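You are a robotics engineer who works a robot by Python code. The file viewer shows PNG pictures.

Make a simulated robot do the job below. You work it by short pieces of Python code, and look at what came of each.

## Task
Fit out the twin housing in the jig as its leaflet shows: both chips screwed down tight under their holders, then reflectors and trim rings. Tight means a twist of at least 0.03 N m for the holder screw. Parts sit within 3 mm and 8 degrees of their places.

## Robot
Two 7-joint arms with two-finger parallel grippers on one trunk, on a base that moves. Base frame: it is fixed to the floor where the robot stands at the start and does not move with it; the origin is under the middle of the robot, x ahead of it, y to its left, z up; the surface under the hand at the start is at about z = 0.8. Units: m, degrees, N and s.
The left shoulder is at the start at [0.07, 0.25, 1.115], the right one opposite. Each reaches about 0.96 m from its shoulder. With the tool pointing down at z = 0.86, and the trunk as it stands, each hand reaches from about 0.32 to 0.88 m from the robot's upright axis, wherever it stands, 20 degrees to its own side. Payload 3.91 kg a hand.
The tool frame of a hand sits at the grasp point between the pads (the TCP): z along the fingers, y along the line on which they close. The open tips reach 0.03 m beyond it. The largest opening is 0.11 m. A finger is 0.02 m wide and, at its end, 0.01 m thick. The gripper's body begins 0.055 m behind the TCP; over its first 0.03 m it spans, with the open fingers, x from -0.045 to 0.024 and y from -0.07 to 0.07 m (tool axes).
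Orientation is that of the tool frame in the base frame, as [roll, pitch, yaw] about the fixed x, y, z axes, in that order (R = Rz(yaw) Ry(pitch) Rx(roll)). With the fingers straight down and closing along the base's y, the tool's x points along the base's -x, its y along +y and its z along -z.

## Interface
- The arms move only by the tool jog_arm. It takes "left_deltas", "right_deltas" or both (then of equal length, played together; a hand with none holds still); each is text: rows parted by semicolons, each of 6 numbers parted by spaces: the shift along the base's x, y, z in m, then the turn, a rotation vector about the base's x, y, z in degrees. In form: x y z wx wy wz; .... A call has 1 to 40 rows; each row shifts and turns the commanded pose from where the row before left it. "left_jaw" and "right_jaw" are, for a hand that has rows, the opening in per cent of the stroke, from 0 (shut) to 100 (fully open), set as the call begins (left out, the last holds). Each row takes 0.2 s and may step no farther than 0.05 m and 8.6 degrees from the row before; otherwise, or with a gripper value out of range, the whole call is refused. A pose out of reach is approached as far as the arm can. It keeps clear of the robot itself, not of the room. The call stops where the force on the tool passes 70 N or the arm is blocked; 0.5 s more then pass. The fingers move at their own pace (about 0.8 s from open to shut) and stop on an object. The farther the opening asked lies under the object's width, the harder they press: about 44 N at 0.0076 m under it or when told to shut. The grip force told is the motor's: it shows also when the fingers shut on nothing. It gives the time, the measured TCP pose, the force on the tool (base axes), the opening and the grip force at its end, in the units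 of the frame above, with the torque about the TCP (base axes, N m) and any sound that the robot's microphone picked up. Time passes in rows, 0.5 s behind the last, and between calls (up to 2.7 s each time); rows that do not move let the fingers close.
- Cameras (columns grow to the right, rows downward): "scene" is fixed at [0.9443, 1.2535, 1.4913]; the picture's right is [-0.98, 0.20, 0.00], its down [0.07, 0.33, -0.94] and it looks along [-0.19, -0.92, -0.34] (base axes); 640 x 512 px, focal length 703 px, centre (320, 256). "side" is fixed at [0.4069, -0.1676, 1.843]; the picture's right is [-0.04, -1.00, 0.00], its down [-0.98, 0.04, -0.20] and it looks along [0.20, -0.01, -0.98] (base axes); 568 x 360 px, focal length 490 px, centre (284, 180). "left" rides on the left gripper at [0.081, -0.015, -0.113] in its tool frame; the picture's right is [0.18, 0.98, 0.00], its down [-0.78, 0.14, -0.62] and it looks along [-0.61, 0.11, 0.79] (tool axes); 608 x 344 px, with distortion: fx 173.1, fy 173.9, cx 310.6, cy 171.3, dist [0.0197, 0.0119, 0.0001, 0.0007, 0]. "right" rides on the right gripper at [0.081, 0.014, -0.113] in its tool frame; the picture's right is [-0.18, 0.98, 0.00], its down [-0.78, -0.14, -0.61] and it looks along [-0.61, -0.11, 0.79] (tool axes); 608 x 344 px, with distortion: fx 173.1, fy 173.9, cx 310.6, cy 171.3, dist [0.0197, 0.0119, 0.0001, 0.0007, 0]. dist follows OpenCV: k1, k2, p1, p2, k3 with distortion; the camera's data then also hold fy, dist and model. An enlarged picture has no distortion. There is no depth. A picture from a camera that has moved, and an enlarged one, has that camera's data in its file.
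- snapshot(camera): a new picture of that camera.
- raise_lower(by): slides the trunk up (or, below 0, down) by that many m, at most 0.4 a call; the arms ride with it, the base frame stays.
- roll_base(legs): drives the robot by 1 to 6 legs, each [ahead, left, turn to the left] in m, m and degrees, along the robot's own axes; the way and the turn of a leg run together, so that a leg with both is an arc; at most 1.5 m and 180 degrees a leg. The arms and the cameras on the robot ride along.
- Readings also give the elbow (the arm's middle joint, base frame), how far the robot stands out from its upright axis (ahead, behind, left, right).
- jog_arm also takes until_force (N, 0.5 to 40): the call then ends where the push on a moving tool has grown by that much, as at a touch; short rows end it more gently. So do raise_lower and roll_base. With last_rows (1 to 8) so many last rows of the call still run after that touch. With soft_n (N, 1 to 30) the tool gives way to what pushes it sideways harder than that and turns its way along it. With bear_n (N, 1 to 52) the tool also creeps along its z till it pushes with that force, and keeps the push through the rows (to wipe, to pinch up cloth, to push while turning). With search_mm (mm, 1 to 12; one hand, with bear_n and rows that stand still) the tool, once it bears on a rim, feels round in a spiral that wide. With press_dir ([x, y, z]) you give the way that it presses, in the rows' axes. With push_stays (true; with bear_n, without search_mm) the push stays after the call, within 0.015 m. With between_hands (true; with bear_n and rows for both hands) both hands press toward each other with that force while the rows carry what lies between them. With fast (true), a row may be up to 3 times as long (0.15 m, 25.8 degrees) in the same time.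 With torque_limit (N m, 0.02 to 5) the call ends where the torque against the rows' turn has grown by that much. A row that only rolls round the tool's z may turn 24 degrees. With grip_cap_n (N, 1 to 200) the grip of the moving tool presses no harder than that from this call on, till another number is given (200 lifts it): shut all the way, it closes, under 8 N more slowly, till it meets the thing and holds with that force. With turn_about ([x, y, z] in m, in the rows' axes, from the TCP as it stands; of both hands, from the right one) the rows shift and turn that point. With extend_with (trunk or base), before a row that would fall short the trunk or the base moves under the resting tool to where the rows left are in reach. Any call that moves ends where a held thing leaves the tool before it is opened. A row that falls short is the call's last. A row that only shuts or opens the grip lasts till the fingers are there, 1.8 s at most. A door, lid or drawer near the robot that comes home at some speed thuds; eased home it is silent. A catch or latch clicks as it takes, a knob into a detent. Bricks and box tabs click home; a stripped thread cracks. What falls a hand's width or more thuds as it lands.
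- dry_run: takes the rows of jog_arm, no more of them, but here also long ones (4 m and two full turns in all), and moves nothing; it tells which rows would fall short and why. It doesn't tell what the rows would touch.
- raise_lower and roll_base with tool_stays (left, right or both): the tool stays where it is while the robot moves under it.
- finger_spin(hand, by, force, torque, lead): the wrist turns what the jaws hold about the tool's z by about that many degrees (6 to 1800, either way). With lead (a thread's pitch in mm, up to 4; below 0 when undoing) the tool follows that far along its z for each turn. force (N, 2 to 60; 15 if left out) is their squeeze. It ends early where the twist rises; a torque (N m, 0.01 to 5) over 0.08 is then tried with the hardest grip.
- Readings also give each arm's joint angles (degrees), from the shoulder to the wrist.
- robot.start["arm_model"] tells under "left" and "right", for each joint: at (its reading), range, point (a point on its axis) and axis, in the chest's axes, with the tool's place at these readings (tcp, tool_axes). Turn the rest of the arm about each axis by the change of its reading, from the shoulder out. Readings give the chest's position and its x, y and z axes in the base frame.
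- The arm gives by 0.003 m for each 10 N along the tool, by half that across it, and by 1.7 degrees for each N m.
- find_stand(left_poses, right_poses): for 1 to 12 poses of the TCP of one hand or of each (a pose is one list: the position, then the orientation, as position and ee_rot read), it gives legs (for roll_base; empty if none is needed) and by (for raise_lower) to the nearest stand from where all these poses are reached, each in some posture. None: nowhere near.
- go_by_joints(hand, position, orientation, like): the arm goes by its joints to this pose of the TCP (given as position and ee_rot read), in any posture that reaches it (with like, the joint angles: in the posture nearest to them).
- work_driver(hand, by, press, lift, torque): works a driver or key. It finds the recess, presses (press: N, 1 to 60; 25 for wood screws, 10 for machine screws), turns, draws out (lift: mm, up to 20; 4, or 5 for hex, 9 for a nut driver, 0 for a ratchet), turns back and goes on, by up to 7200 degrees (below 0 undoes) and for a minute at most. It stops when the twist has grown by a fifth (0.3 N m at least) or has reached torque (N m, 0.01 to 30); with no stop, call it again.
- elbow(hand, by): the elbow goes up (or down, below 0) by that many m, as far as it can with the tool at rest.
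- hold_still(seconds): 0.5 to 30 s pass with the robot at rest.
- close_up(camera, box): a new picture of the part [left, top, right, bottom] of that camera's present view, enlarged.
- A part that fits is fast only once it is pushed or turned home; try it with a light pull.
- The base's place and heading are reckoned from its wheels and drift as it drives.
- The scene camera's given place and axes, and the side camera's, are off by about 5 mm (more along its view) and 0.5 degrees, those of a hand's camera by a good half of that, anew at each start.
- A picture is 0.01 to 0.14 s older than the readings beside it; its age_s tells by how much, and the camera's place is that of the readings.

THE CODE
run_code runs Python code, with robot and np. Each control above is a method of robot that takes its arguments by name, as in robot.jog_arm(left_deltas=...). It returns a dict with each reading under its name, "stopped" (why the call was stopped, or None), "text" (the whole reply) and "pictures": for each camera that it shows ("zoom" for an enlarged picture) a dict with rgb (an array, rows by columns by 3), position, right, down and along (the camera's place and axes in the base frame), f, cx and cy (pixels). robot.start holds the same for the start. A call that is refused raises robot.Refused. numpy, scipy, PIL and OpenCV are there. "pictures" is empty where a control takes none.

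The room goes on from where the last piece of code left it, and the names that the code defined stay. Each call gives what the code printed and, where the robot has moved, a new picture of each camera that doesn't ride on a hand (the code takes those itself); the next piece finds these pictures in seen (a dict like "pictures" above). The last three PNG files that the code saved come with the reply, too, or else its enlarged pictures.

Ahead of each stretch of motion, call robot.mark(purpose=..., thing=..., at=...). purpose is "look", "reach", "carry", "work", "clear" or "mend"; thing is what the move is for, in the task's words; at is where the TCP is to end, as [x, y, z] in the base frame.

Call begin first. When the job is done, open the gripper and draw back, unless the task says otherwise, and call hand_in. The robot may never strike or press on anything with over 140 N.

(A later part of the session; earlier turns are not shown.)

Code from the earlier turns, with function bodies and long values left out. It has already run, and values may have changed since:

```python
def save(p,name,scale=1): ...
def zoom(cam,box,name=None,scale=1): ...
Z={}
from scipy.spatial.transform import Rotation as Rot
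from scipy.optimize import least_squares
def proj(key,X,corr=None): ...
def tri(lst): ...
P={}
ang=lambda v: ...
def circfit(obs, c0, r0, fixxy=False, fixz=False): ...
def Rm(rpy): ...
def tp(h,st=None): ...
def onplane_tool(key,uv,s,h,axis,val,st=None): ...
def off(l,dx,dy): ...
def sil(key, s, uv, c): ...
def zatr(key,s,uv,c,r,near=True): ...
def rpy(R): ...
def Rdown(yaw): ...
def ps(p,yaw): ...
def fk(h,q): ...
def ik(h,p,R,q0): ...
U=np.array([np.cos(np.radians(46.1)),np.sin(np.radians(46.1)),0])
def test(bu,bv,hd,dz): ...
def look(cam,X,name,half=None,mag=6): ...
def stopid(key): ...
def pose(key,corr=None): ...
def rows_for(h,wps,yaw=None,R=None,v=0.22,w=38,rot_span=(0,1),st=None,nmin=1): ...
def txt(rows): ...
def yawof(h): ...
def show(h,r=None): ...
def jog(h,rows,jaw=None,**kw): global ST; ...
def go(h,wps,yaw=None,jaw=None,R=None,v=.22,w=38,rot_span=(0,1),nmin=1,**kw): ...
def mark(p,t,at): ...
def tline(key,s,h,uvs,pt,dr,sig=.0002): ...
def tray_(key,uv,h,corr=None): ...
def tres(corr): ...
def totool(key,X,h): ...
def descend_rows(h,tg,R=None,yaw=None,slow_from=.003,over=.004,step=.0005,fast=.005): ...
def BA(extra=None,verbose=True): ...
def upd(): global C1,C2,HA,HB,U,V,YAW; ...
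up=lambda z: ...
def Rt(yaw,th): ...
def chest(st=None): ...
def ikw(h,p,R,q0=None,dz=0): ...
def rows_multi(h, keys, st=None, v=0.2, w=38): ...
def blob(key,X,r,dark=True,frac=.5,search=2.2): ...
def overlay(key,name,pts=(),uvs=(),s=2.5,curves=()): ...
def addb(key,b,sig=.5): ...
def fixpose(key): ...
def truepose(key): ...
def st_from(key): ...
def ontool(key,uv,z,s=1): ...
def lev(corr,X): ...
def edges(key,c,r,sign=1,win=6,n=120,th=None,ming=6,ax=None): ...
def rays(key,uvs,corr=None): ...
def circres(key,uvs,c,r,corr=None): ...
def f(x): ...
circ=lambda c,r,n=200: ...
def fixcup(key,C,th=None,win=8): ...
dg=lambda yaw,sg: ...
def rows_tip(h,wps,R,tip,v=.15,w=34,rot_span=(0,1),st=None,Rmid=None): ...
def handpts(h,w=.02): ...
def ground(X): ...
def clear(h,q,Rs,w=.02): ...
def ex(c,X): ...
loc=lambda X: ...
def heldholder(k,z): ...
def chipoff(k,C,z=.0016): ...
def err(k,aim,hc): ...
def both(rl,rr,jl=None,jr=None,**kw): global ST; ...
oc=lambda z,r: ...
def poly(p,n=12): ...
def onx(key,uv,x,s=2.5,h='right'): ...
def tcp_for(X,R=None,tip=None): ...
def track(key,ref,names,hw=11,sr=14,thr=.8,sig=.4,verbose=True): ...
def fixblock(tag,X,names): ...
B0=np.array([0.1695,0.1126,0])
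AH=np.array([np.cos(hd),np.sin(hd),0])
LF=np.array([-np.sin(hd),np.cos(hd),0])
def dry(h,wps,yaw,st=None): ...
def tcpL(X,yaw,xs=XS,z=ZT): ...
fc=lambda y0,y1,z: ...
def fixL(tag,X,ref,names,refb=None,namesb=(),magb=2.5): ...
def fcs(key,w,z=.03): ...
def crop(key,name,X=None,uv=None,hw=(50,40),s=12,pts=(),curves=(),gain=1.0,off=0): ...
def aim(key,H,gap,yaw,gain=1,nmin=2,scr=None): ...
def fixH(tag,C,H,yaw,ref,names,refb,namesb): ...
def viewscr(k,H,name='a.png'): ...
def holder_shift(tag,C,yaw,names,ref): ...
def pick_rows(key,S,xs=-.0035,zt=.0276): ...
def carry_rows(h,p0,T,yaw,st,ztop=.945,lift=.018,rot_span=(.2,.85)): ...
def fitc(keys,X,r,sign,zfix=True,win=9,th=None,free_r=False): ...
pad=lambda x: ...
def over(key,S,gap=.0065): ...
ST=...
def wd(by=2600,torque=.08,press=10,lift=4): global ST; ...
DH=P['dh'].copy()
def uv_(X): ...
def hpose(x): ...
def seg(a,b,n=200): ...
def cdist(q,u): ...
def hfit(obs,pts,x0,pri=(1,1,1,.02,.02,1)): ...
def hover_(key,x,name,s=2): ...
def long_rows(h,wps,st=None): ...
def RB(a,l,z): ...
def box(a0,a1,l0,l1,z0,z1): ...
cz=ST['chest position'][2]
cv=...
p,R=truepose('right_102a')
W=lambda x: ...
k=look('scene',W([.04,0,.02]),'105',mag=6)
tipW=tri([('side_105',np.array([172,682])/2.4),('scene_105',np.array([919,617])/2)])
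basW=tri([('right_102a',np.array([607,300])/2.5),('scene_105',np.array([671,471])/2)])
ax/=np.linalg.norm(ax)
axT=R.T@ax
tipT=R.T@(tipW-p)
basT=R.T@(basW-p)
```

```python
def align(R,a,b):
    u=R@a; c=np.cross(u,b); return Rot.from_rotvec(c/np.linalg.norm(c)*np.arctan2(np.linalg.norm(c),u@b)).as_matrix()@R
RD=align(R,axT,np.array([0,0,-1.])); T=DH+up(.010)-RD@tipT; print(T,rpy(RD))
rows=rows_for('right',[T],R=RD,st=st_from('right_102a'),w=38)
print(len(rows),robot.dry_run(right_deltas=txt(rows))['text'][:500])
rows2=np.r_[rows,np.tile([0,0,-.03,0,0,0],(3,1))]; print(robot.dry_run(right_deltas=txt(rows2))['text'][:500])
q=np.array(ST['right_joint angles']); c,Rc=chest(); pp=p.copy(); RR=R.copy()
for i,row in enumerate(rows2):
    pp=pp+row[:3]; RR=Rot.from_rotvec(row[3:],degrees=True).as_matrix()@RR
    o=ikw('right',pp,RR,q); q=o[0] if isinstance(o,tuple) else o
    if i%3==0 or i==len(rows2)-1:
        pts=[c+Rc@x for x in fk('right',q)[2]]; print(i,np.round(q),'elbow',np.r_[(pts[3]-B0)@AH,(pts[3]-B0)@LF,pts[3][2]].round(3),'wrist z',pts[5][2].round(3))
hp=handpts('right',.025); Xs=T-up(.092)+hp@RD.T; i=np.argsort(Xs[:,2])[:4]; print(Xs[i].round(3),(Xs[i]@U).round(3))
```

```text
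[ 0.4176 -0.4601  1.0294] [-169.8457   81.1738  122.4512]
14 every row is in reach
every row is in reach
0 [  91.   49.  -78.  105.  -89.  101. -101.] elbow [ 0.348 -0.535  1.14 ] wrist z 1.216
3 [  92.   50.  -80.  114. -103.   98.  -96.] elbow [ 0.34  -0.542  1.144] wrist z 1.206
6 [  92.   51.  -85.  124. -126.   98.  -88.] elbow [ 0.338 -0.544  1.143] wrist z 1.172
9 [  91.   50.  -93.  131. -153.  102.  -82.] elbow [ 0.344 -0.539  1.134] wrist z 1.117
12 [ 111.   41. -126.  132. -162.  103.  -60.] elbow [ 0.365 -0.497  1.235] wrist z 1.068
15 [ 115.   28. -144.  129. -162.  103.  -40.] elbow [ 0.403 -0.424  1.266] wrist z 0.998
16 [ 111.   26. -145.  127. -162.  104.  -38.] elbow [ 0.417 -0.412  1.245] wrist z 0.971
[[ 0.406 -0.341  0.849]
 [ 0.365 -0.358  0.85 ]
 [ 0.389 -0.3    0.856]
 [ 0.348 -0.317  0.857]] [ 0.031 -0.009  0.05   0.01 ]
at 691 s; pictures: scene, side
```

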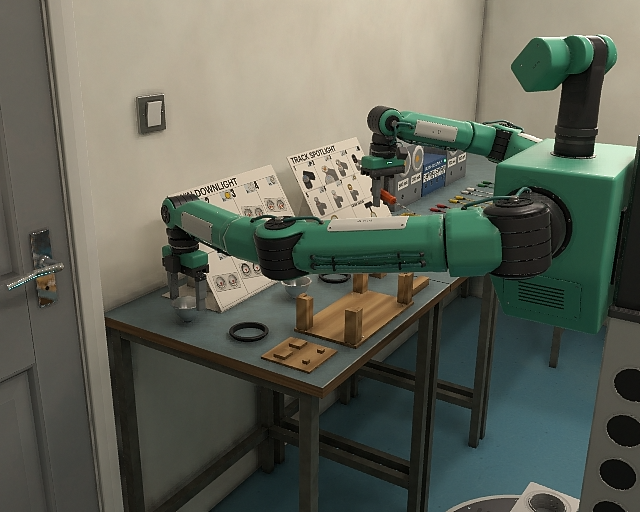

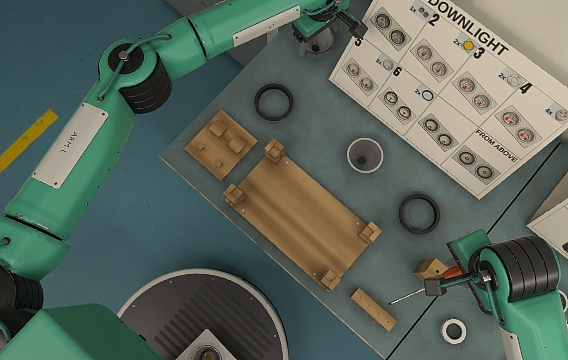

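```python
import inspect
Z['scene_now']=robot.snapshot(camera='scene')['pictures']['scene']
Z['side_now']=robot.snapshot(camera='side')['pictures']['side']
Z['right_now']=robot.snapshot(camera='right')['pictures']['right']
overlay('scene_now','a.png',s=2); overlay('side_now','b.png',s=2.2); overlay('right_now','c.png',s=2)
print(ST['text'])
print(RD, rpy(RD), T, DH, tipT, basT, axT)
```

```text
time_s: 691.0
left_position: [0.9289, -0.2597, 0.8705]
left_ee_rot: [-179.9, 0.1, -143.5]
left_force: [-0.5, 0.1, -0.3]
left_moment: [0.03, -0.01, 0.0]
left_grip_width: 0.0863
left_grasp_force: 0.1
left_joint angles: [81.4, 19.5, -79.8, 41.2, -100.9, 88.4, -78.9]
left_elbow: [0.7487, 0.0683, 1.0786]
right_position: [0.416, -0.4611, 1.0263]
right_ee_rot: [179.8, -0.4, 113.6]
right_force: [0.8, -0.3, -0.5]
right_moment: [0.04, -0.02, 0.02]
right_grip_width: 0.0245
right_grasp_force: 43.8
right_joint angles: [90.7, 48.6, -77.8, 103.9, -86.3, 102.0, -101.3]
right_elbow: [0.0548, -0.5141, 1.1402]
left joints allow a turn about the tool's z of: [90.0, -250.0]
right joints allow a turn about the tool's z of: [270.0, -70.0]
trunk travel left (down, up): [-0.563, 0.377]
robot x, y, heading: [0.1695, 0.1126, -43.4]
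stands out: [0.866, 0.29, 0.439, 0.616]
chest position: [0.1746, 0.1109, 1.1317]
chest axes: [[0.7257, -0.688, -0.0048], [0.688, 0.7257, 0.0004], [0.0032, -0.0035, 1.0]]
heard: thud
[[-0.0823  0.9241  0.3732]
 [ 0.1295  0.3812 -0.9154]
 [-0.9882 -0.0271 -0.151 ]] [-169.8457   81.1738  122.4512] [ 0.4176 -0.4601  1.0294] [ 0.4172 -0.4613  0.8862] [0.1315 0.0028 0.0212] [0.0486 0.0006 0.0085] [0.9882 0.0271 0.151 ]
at 691 s; pictures: a.png, b.png, c.png
```

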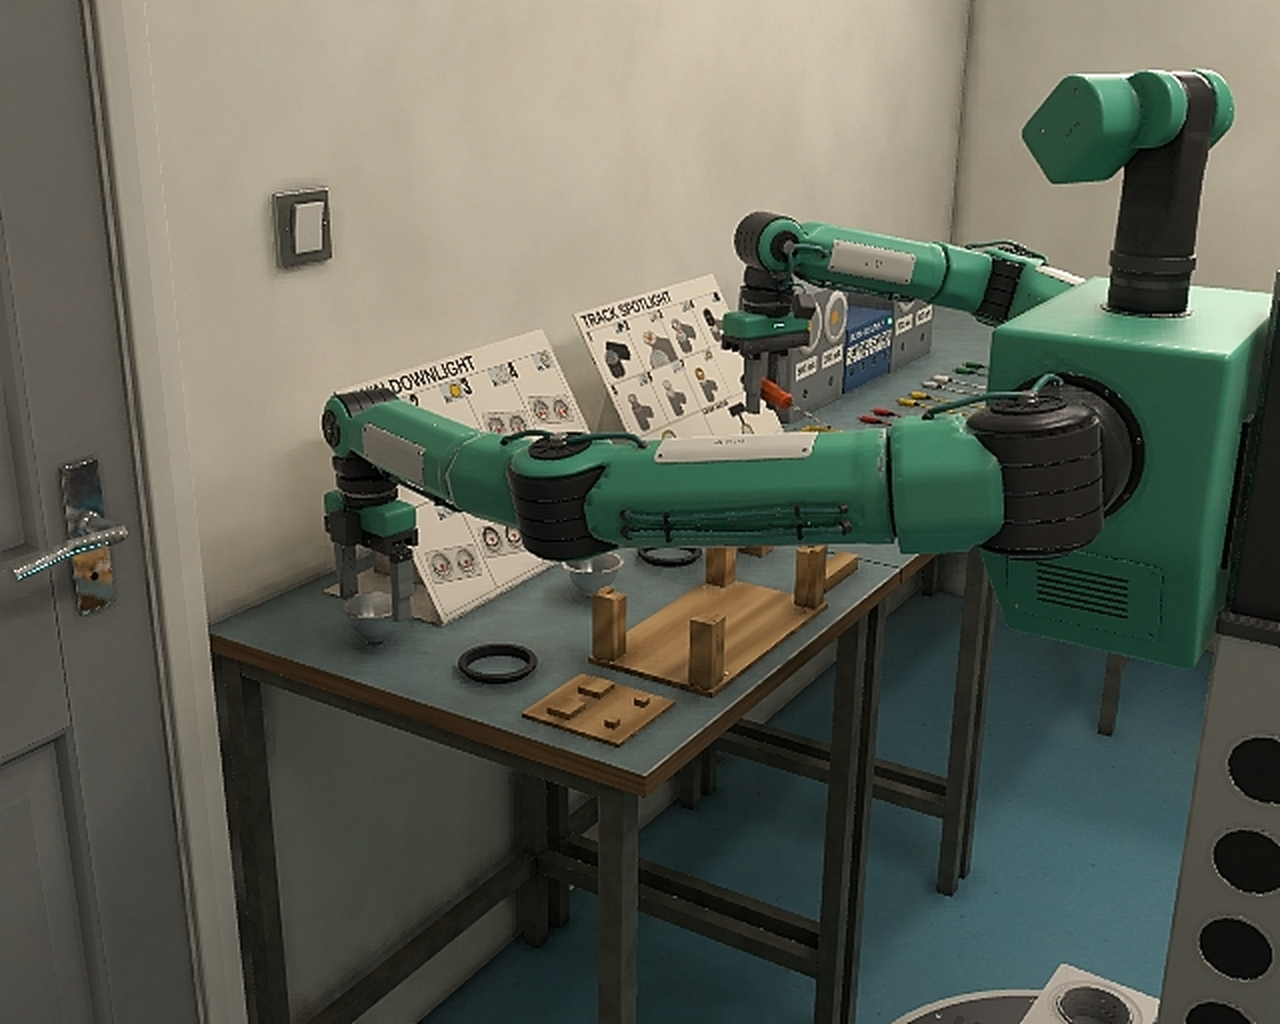

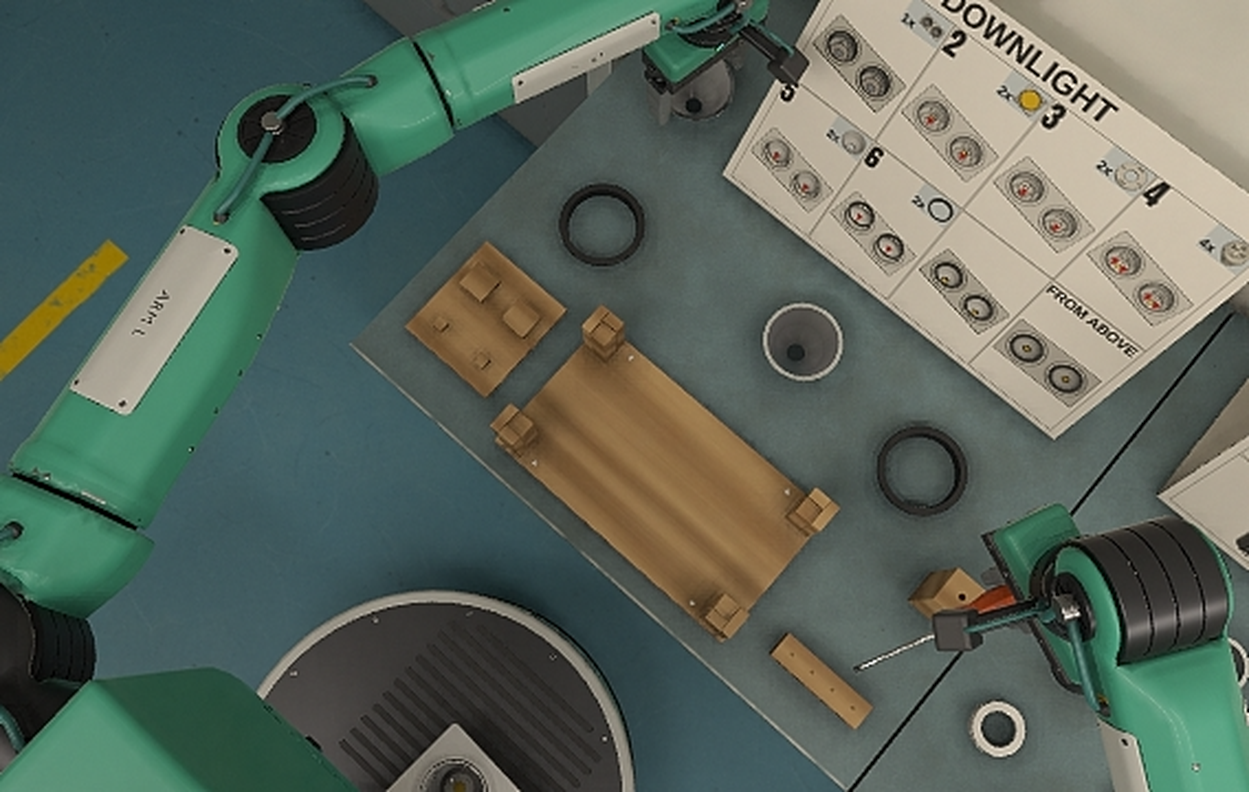

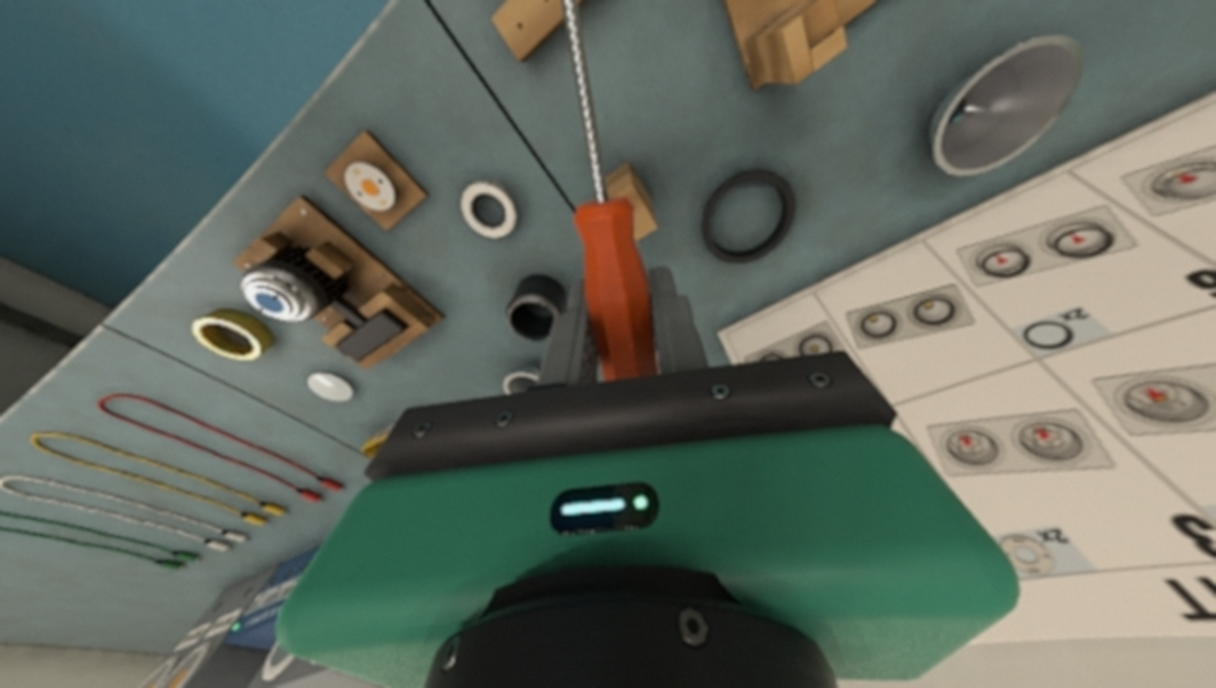

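```python
mark('mend','screwdriver back into its stand',T)
r=jog('right',rows); print(r['text'])
Z['right_now']=robot.snapshot(camera='right')['pictures']['right']
overlay('right_now','c.png',s=2)
```

```text
right t 694.4 p [0.4176, -0.4588, 1.0294] rot [-170.6, 81.0, 121.9] yaw -58.1 F [-1.2, 0.6, -0.8] M [-0.03, 0.0, 0.02] w 0.0244 44.1 q [113.1, 39.0, -129.3, 133.0, -163.6, 105.0, -57.5] stopped: None []
time_s: 694.4
left_position: [0.9286, -0.2598, 0.87]
left_ee_rot: [180.0, 0.1, -143.5]
left_force: [0.3, -0.2, -0.3]
left_moment: [0.02, 0.01, -0.04]
left_grip_width: 0.0863
left_grasp_force: 0.1
left_joint angles: [81.2, 19.5, -79.4, 41.2, -101.3, 88.6, -78.9]
left_elbow: [0.7489, 0.0683, 1.0765]
right_position: [0.4176, -0.4588, 1.0294]
right_ee_rot: [-170.6, 81.0, 121.9]
right_force: [-1.2, 0.6, -0.8]
right_moment: [-0.03, 0.0, 0.02]
right_grip_width: 0.0244
right_grasp_force: 44.1
right_joint angles: [113.1, 39.0, -129.3, 133.0, -163.6, 105.0, -57.5]
right_elbow: [0.103, -0.4983, 1.2469]
right joints allow a turn about the tool's z of: [230.0, -130.0]
trunk travel left (down, up): [-0.567, 0.373]
robot x, y, heading: [0.1695, 0.1126, -43.4]
stands out: [0.866, 0.29, 0.439, 0.574]
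chest position: [0.1759, 0.1102, 1.1303]
chest axes: [[0.7256, -0.6881, -0.0046], [0.6881, 0.7256, 0.0005], [0.003, -0.0035, 1.0]]
at 694 s; pictures: scene, side, c.png
```

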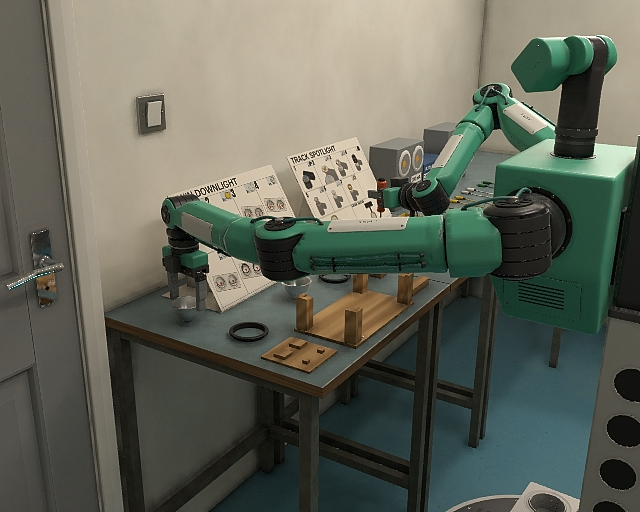

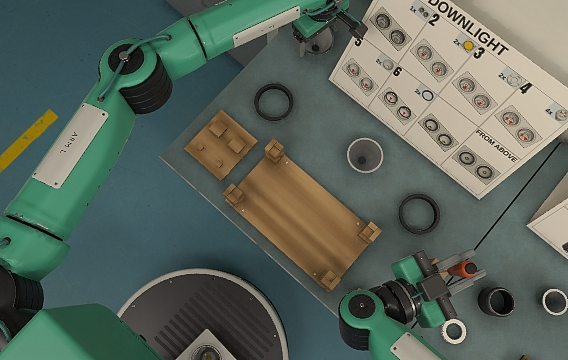

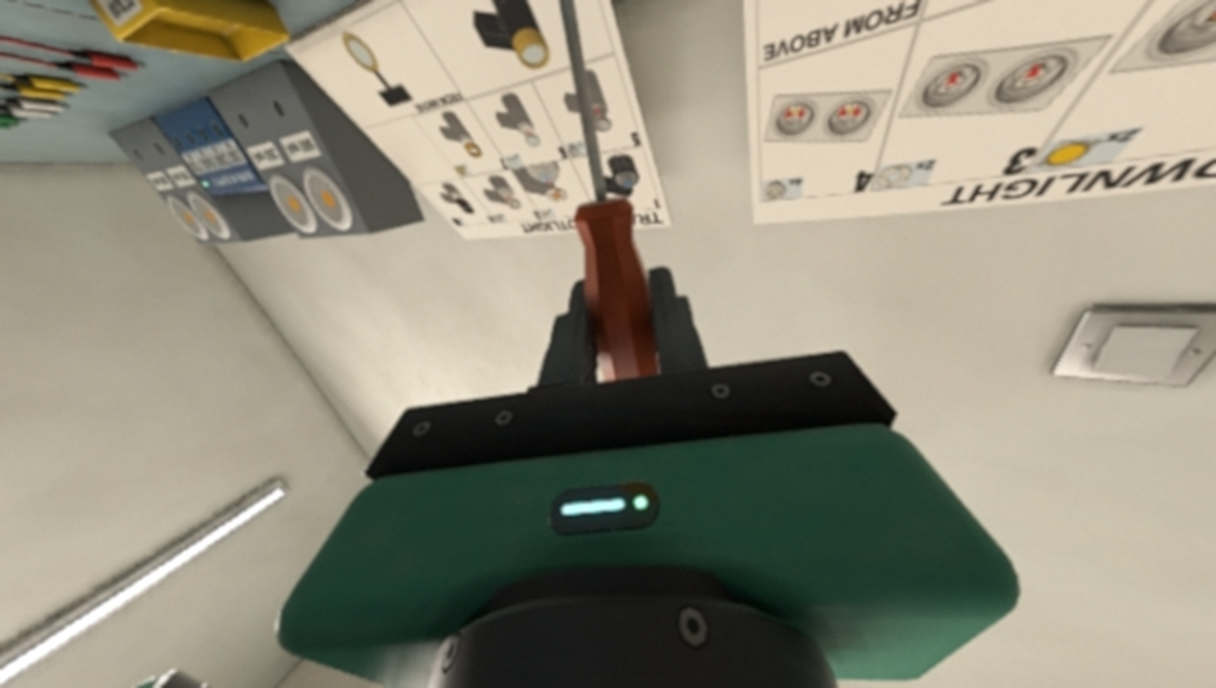

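```python
p,R=tp('right'); tip=p+R@tipT; print('tip',tip,'axis',R@axT)
k1=look('side',DH,'dput1'); k2=look('scene',DH+up(.02),'dput1')
Z['left_now']=robot.snapshot(camera='left')['pictures']['left']
overlay(k1,'a.png',pts=[DH,tip],s=2); overlay(k2,'b.png',pts=[DH,tip],s=1.5); overlay('left_now','c.png',s=2,pts=[DH])
```

```text
tip [ 0.4173 -0.4596  0.8962] axis [ 0.0001  0.0037 -1.    ]
at 694 s; pictures: a.png, b.png, c.png
```

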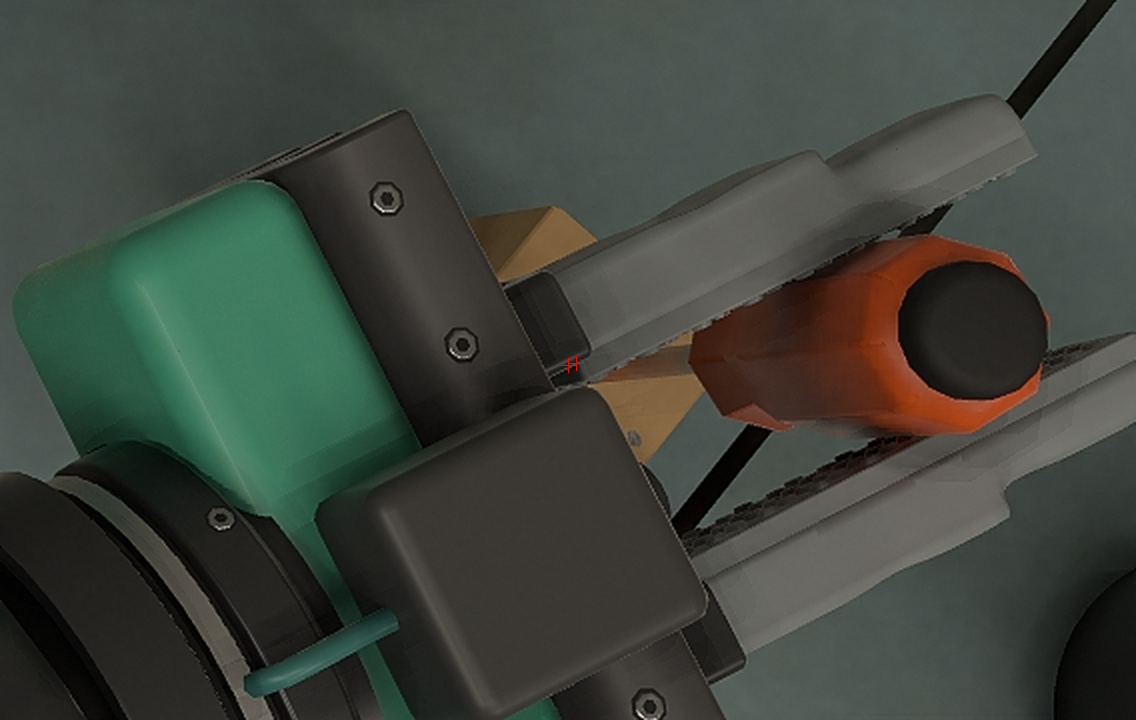

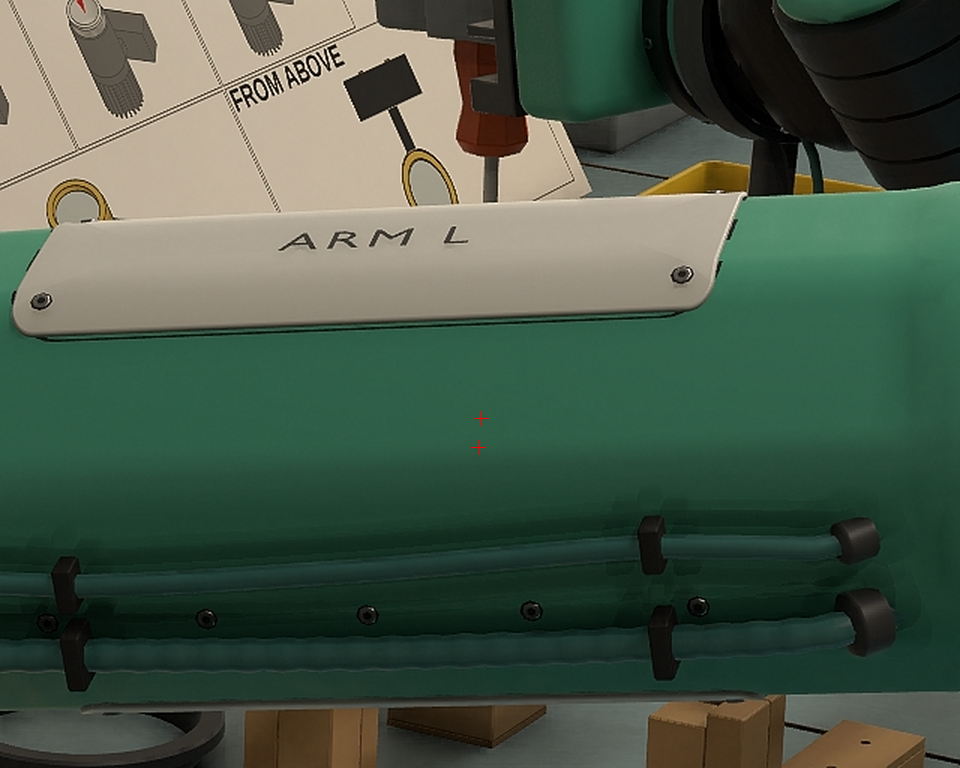

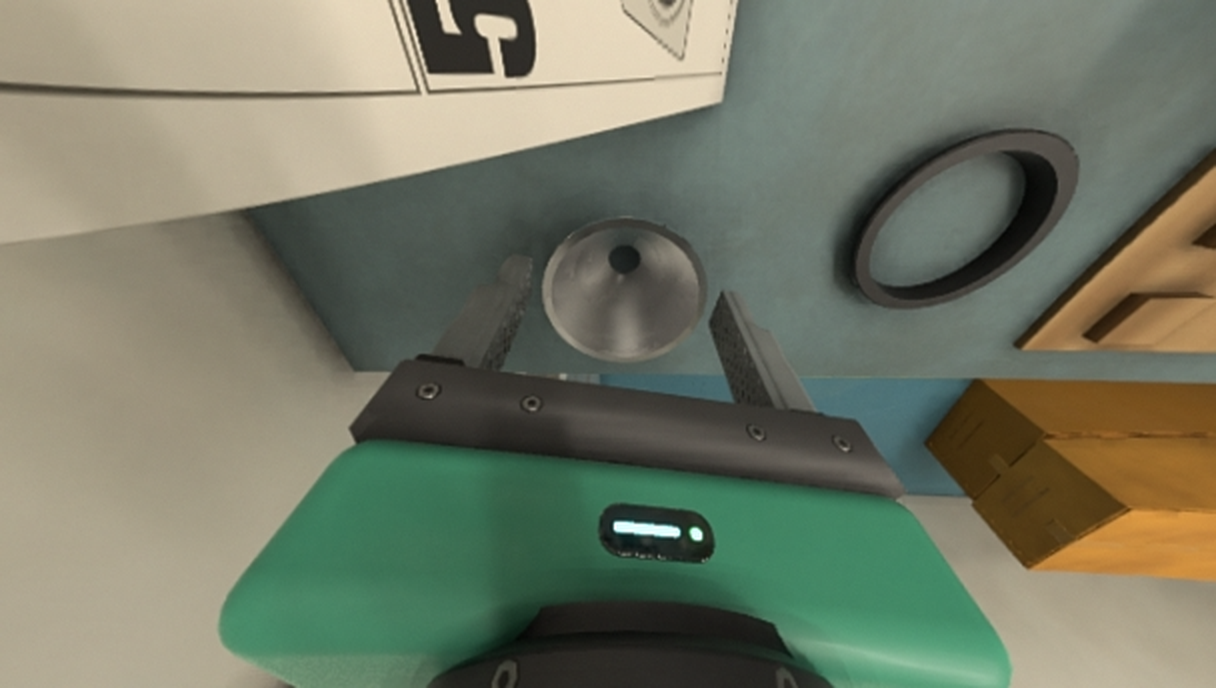

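```python
p,R=tp('right'); ax=R@axT; bas=p+R@basT
line=np.array([tip-ax*s for s in np.linspace(0,.17,35)])
overlay(k1,'a.png',curves=[line],s=2,pts=[P[n] for n in ['db1','db2','db3','db4','db5','db6','dh']]); overlay(k2,'b.png',curves=[line],pts=[bas],s=2)
print({n:P[n].round(4) for n in ['db1','db2','db3','db4','db5','db6','dh']})
print([k for k in Z if 'dr' in k or 'sw' in k])
```

```text
{'db1': array([ 0.4424, -0.4615,  0.8866]), 'db2': array([ 0.4166, -0.4371,  0.8864]), 'db3': array([ 0.3923, -0.4628,  0.8869]), 'db4': array([ 0.417 , -0.4373,  0.799 ]), 'db5': array([ 0.392 , -0.4634,  0.797 ]), 'db6': array([ 0.4179, -0.4865,  0.8862]), 'dh': array([ 0.4172, -0.4613,  0.8862])}
[]
at 694 s; pictures: a.png, b.png
```

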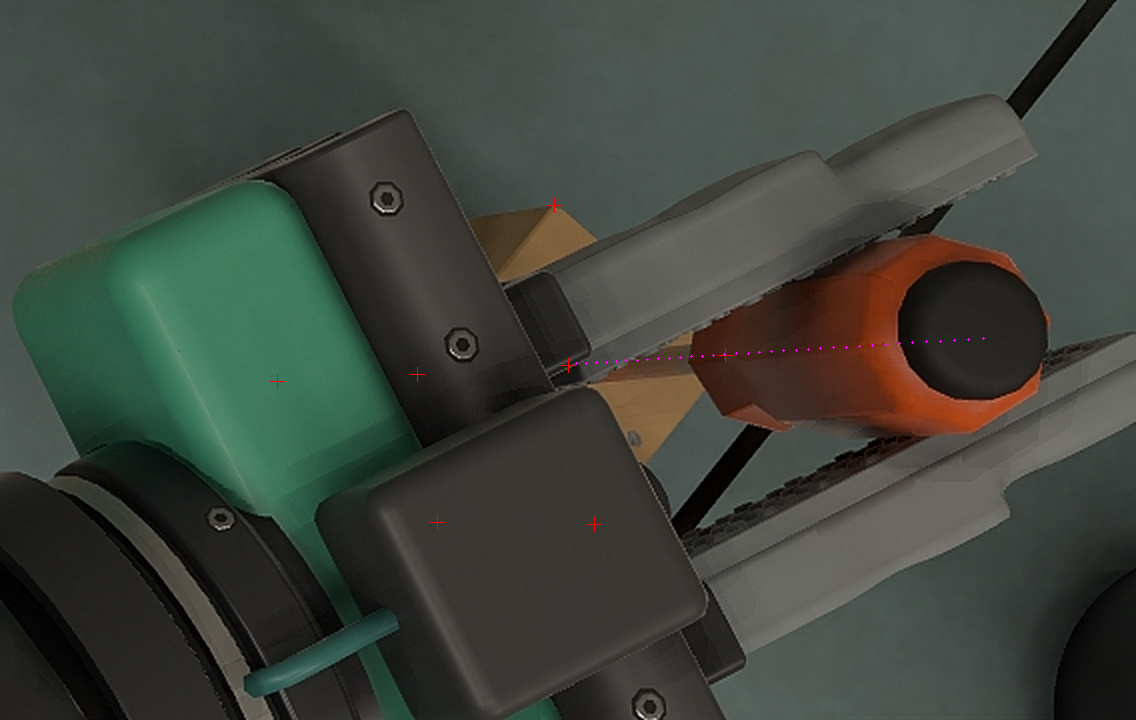

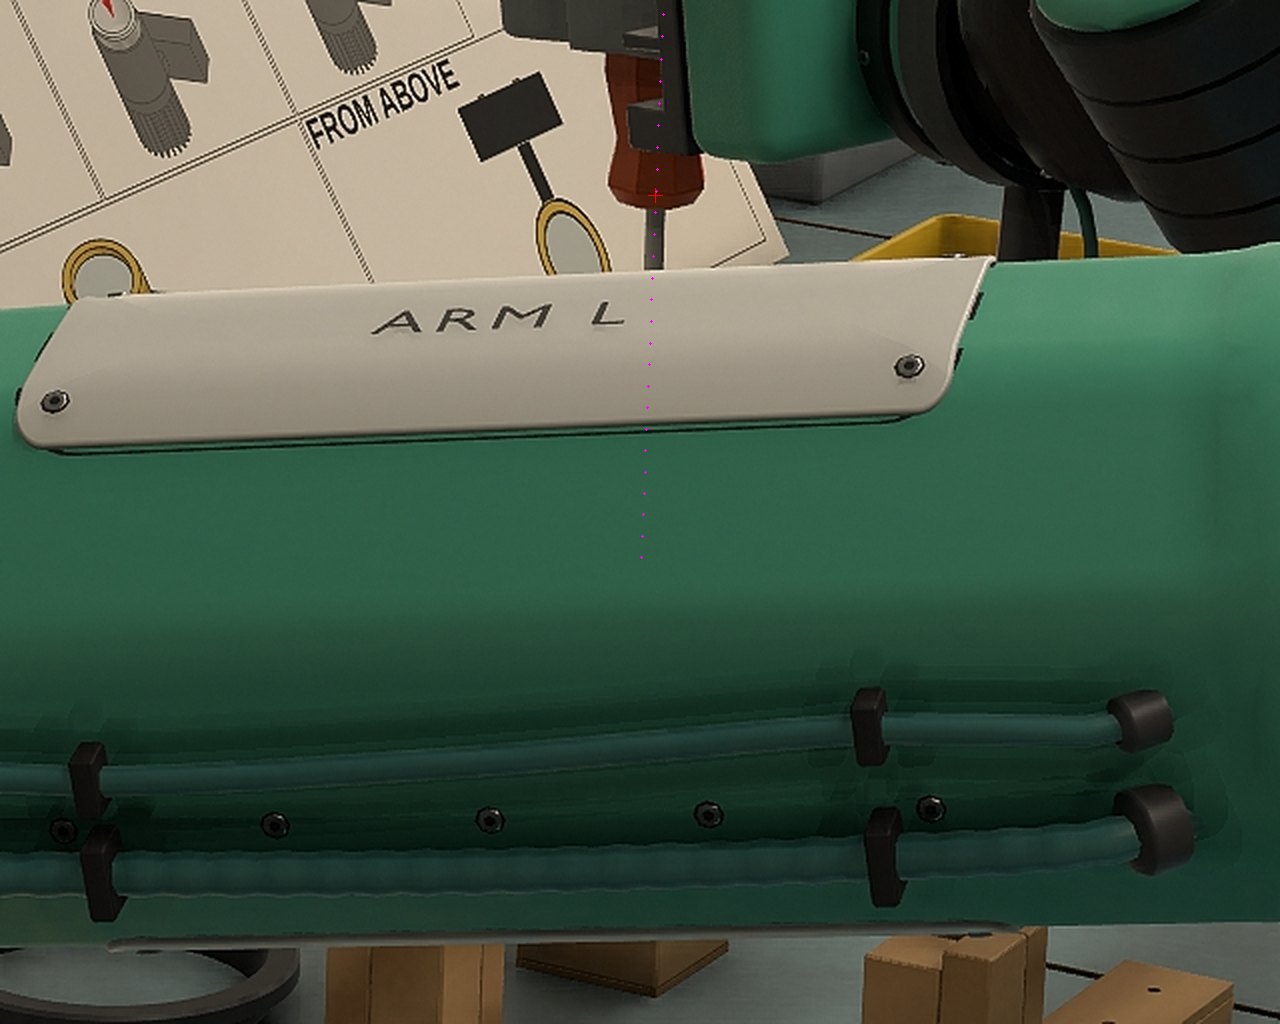

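```python
crop(k1,'a.png',uv=np.array([325,183]),hw=(50,35),s=12,curves=[line],gain=1.8)
crop(k2,'b.png',uv=np.array([327,105]),hw=(40,35),s=12,curves=[line],gain=1.5)
Z['right_dz']=zoom('right',[240,0,340,57]); overlay('right_dz','c.png',s=2,curves=[line])
```

```text
crop origin 275 148 s 12
crop origin 287 70 s 12
at 694 s; pictures: a.png, b.png, c.png
```

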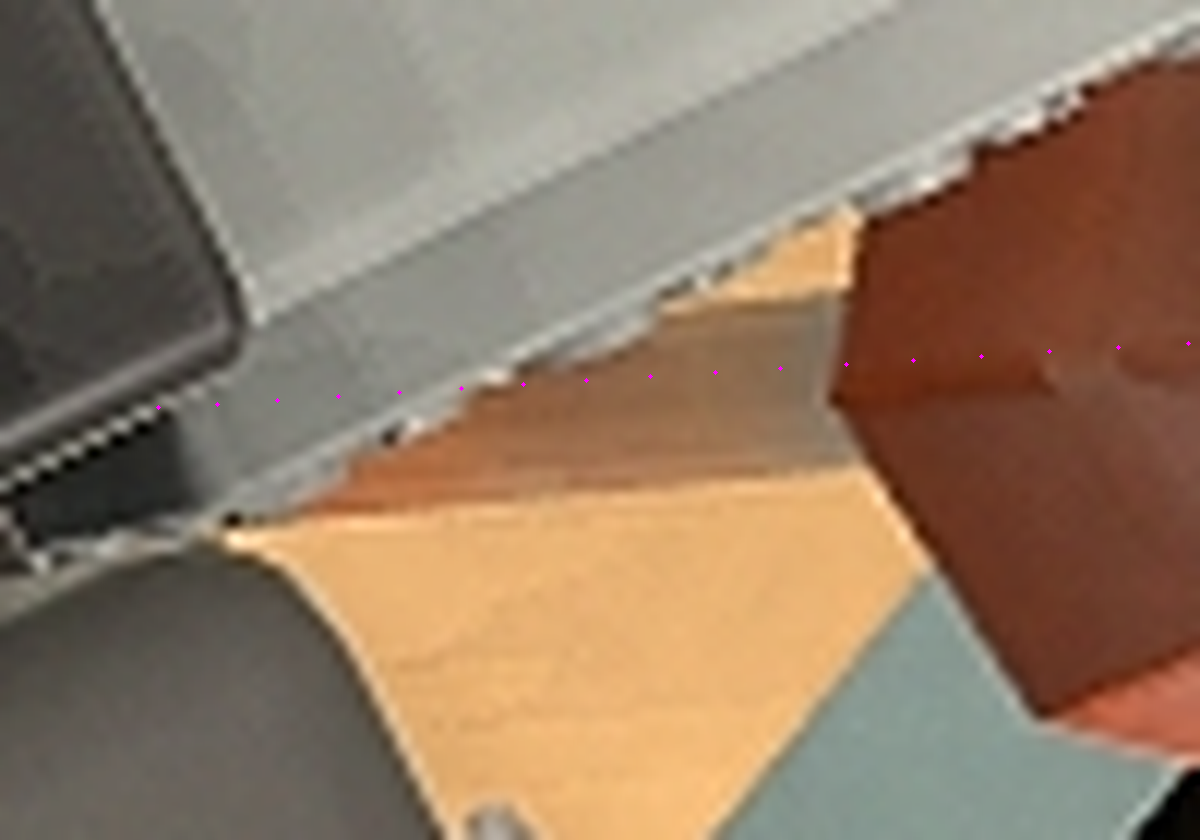

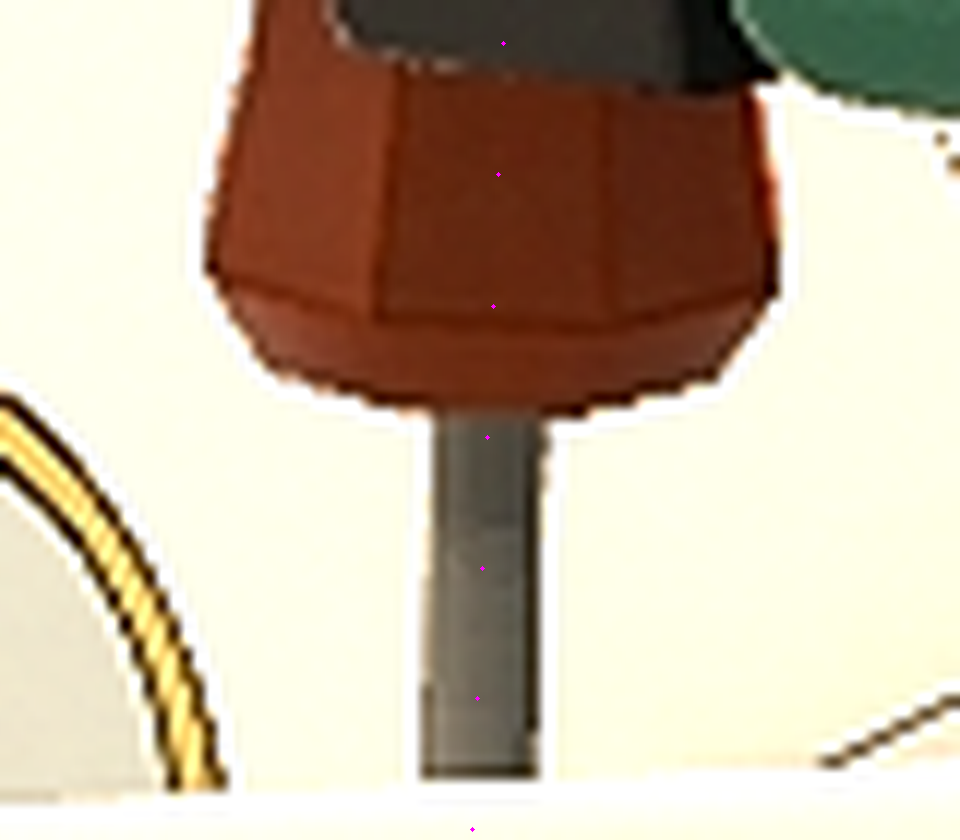

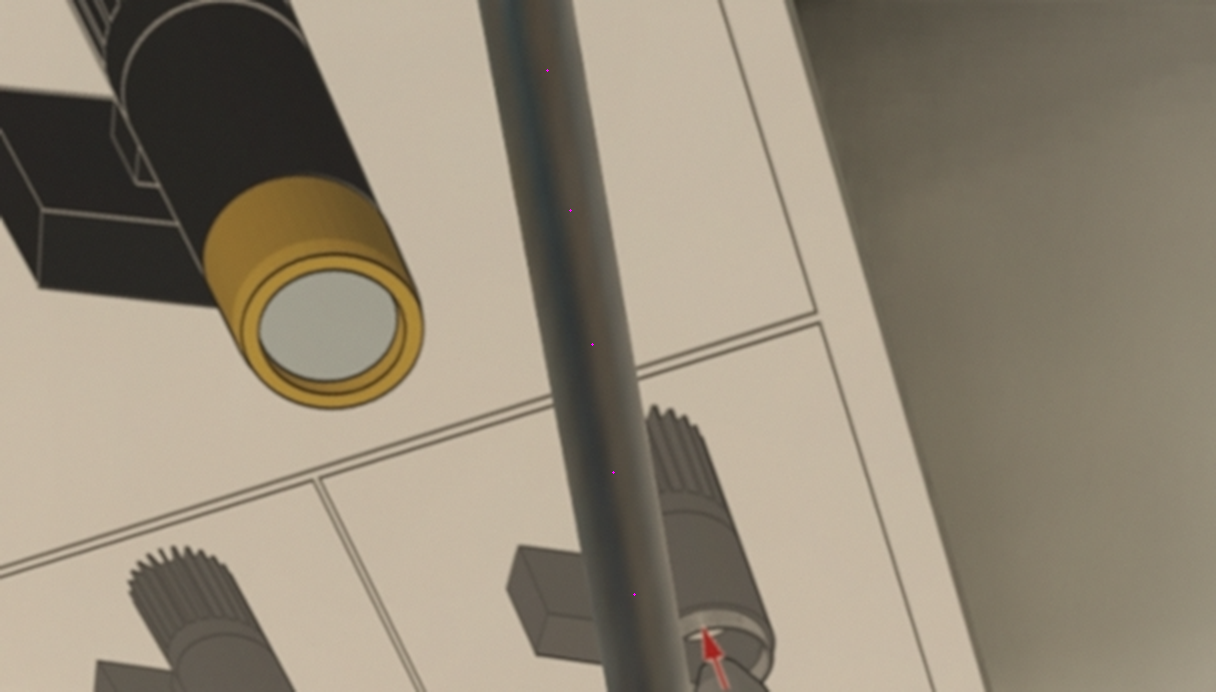

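```python
k3=look('scene',p+up(.0),'dput2')
crop(k3,'a.png',X=p+up(.03),hw=(50,45),s=10,curves=[line],gain=1.3)
crop(k1,'b.png',uv=np.array([440,170]),hw=(105,65),s=6,curves=[line],gain=1.8)
print(proj(k2,bas))
```

```text
crop origin 273 142 s 10
crop origin 335 105 s 6
[327.9935  97.9448]
at 694 s; pictures: a.png, b.png
```

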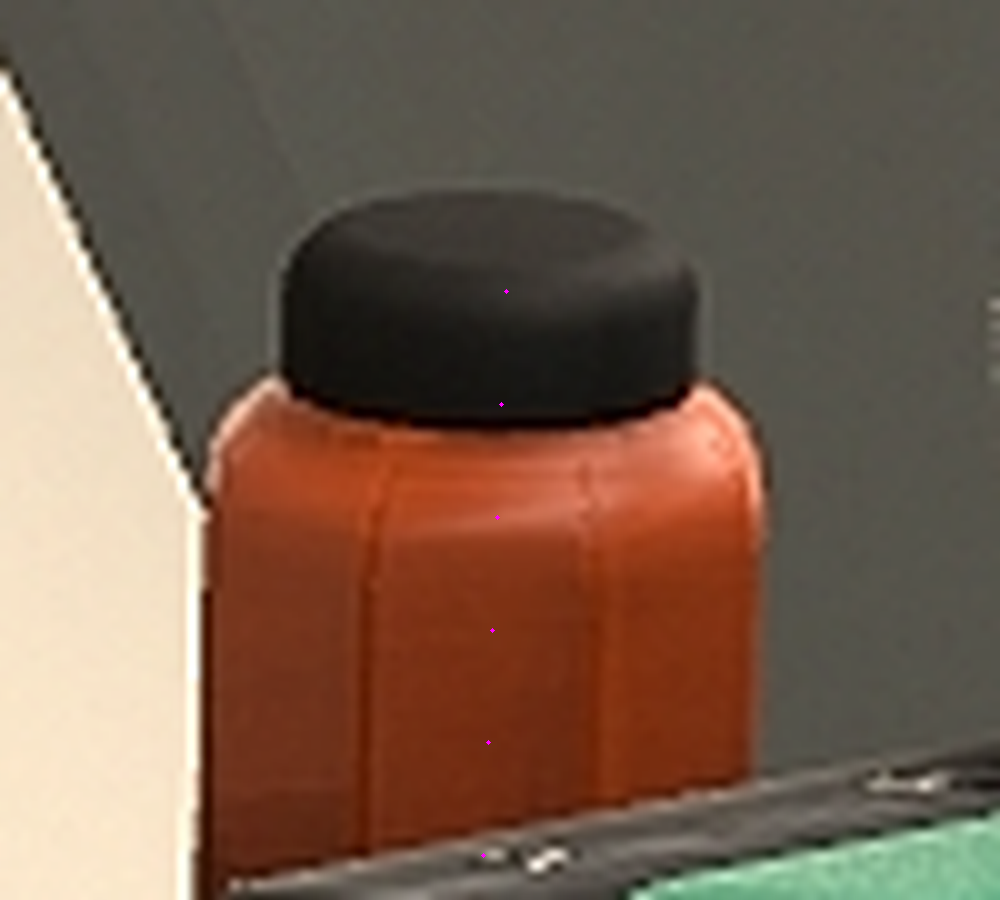

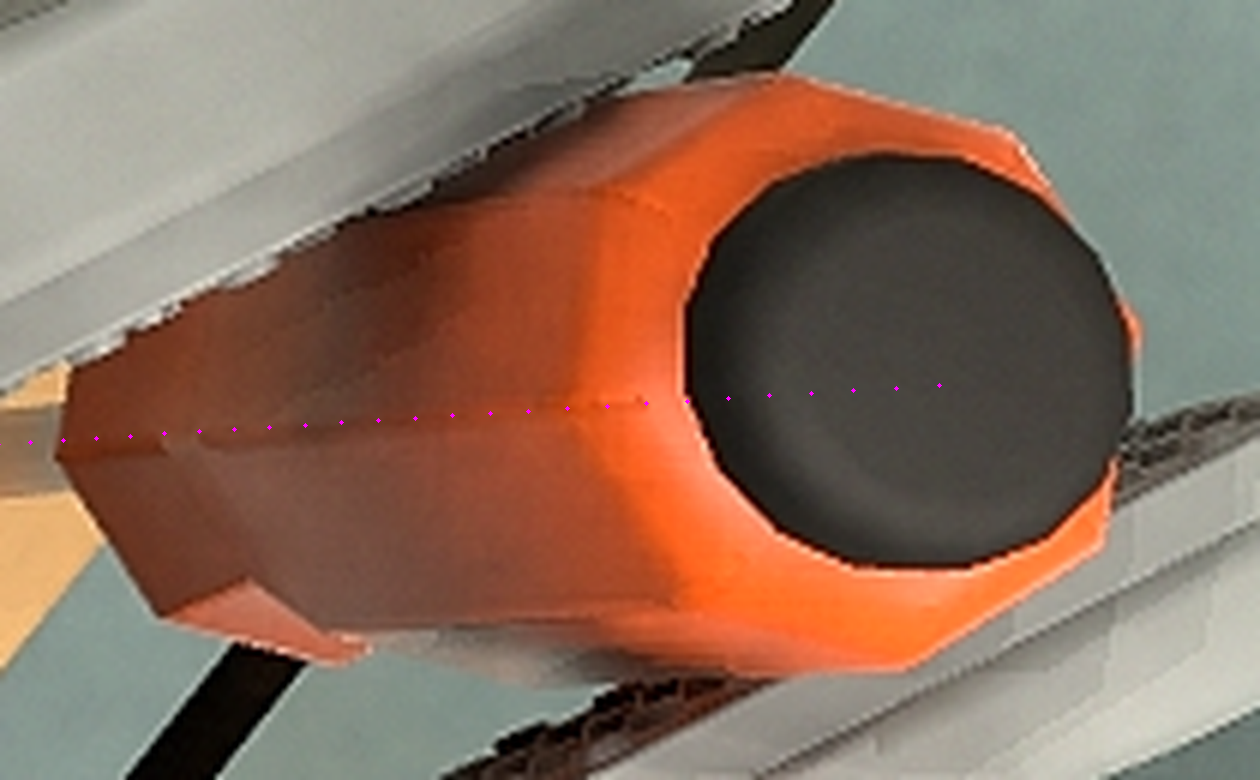

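```python
def tri2(obs,x0):
    o=least_squares(lambda X:np.concatenate([proj(k,X)-np.array(uv) for k,uv in obs]),x0,x_scale=.001); return o.x,o.fun.round(1)
cap,res=tri2([(k1,(486.7,165.0)),(k3,(322.0,175.0))],p+up(.035)); print('cap',cap,res)
vs=[np.array(v)/6+[335,105] for v in [(58,455),(160,615),(345,663)]]
def f(x):
    c=x[:3]; out=[proj(k2,c)-(np.array([494,278])/12+[287,70])]
    for i,v in enumerate(vs):
        a=x[3]+i*np.pi/4; out.append(proj(k1,c+.01135*np.array([np.cos(a),np.sin(a),0]))-v)
    return np.concatenate(out)
o=least_squares(f,np.r_[bas,np.pi/2],x_scale=[.001]*3+[.1]); col=o.x[:3]; print('collar',o.x,o.fun.round(1))
a2=(col-cap)/np.linalg.norm(col-cap); print('axis',a2,'tip',col+a2*.086,'pred',tip)
```

```text
cap [ 0.4183 -0.4596  1.0647] [-0.1  0.3 -0.5 -0.1]
collar [ 0.4174 -0.4607  0.9821  1.6724] [-0.8 -0.1  0.2  0.2  0.3  0.2 -0.7  0. ]
axis [-0.0112 -0.0136 -0.9998] tip [ 0.4165 -0.4619  0.8961] pred [ 0.4173 -0.4596  0.8962]
at 694 s; pictures: none, as the robot has not moved
```

```python
rv=np.array([0.45,-0.7,0]); Rr=Rot.from_rotvec(rv,degrees=True).as_matrix()
lev=R@tipT; d0=np.array([.0008,-.0003,0])-(Rr@lev-lev)
rws=[np.r_[d0[:2],-.003,rv]]+[np.r_[0,0,-.002,0,0,0]]*6+[np.r_[0,0,-.003,0,0,0]]*3+[np.r_[0,0,-.005,0,0,0]]*12+[np.r_[0,0,-.002,0,0,0]]*6
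rws=np.array(rws); print(rws.sum(0))
print(robot.dry_run(right_deltas=txt(rws))['text'])
```

```text
[-0.0008 -0.0013 -0.096   0.45   -0.7     0.    ]
every row is in reach
at 694 s; pictures: scene, side
```

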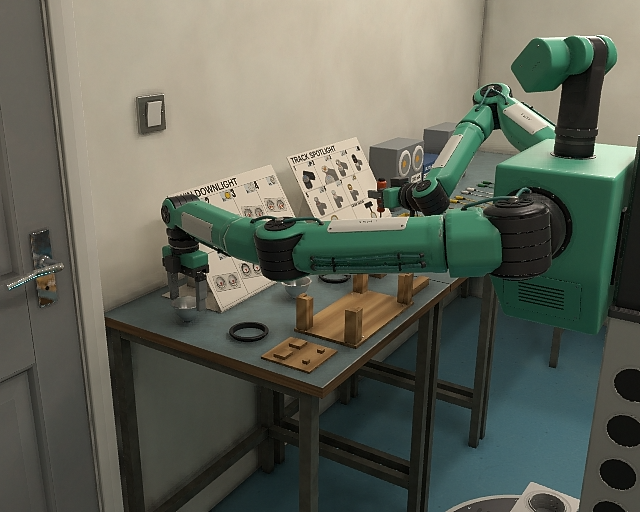

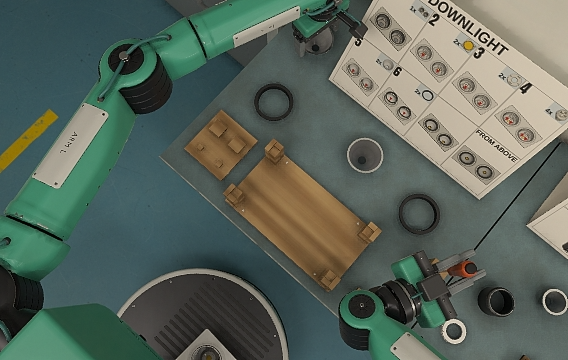

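```python
mark('mend','screwdriver back into its stand',p+rws.sum(0)[:3])
r=jog('right',rws,until_force=3.5)
p,R=tp('right'); print('tip',p+R@tipT,'bas',p+R@basT)
k1=look('side',DH,'dput3'); overlay(k1,'a.png',s=2)
Z['right_now']=robot.snapshot(camera='right')['pictures']['right']; overlay('right_now','c.png',s=2)
```

```text
right t 700.5 p [0.4177, -0.4613, 0.9368] rot [-176.5, 81.2, 116.0] yaw -64.0 F [0.4, 1.0, -0.3] M [0.03, -0.05, 0.02] w 0.0244 44.7 q [110.5, 26.4, -146.0, 127.8, -164.3, 104.4, -36.5] stopped: stopped in row 28 (right hand): the force on the tool changed by as much as was asked; the commanded pose now lies on the row's line, as far along as the tool got []
tip [ 0.4195 -0.4615  0.8036] bas [ 0.4182 -0.4622  0.8875]
at 700 s; pictures: scene, side, a.png, c.png
```

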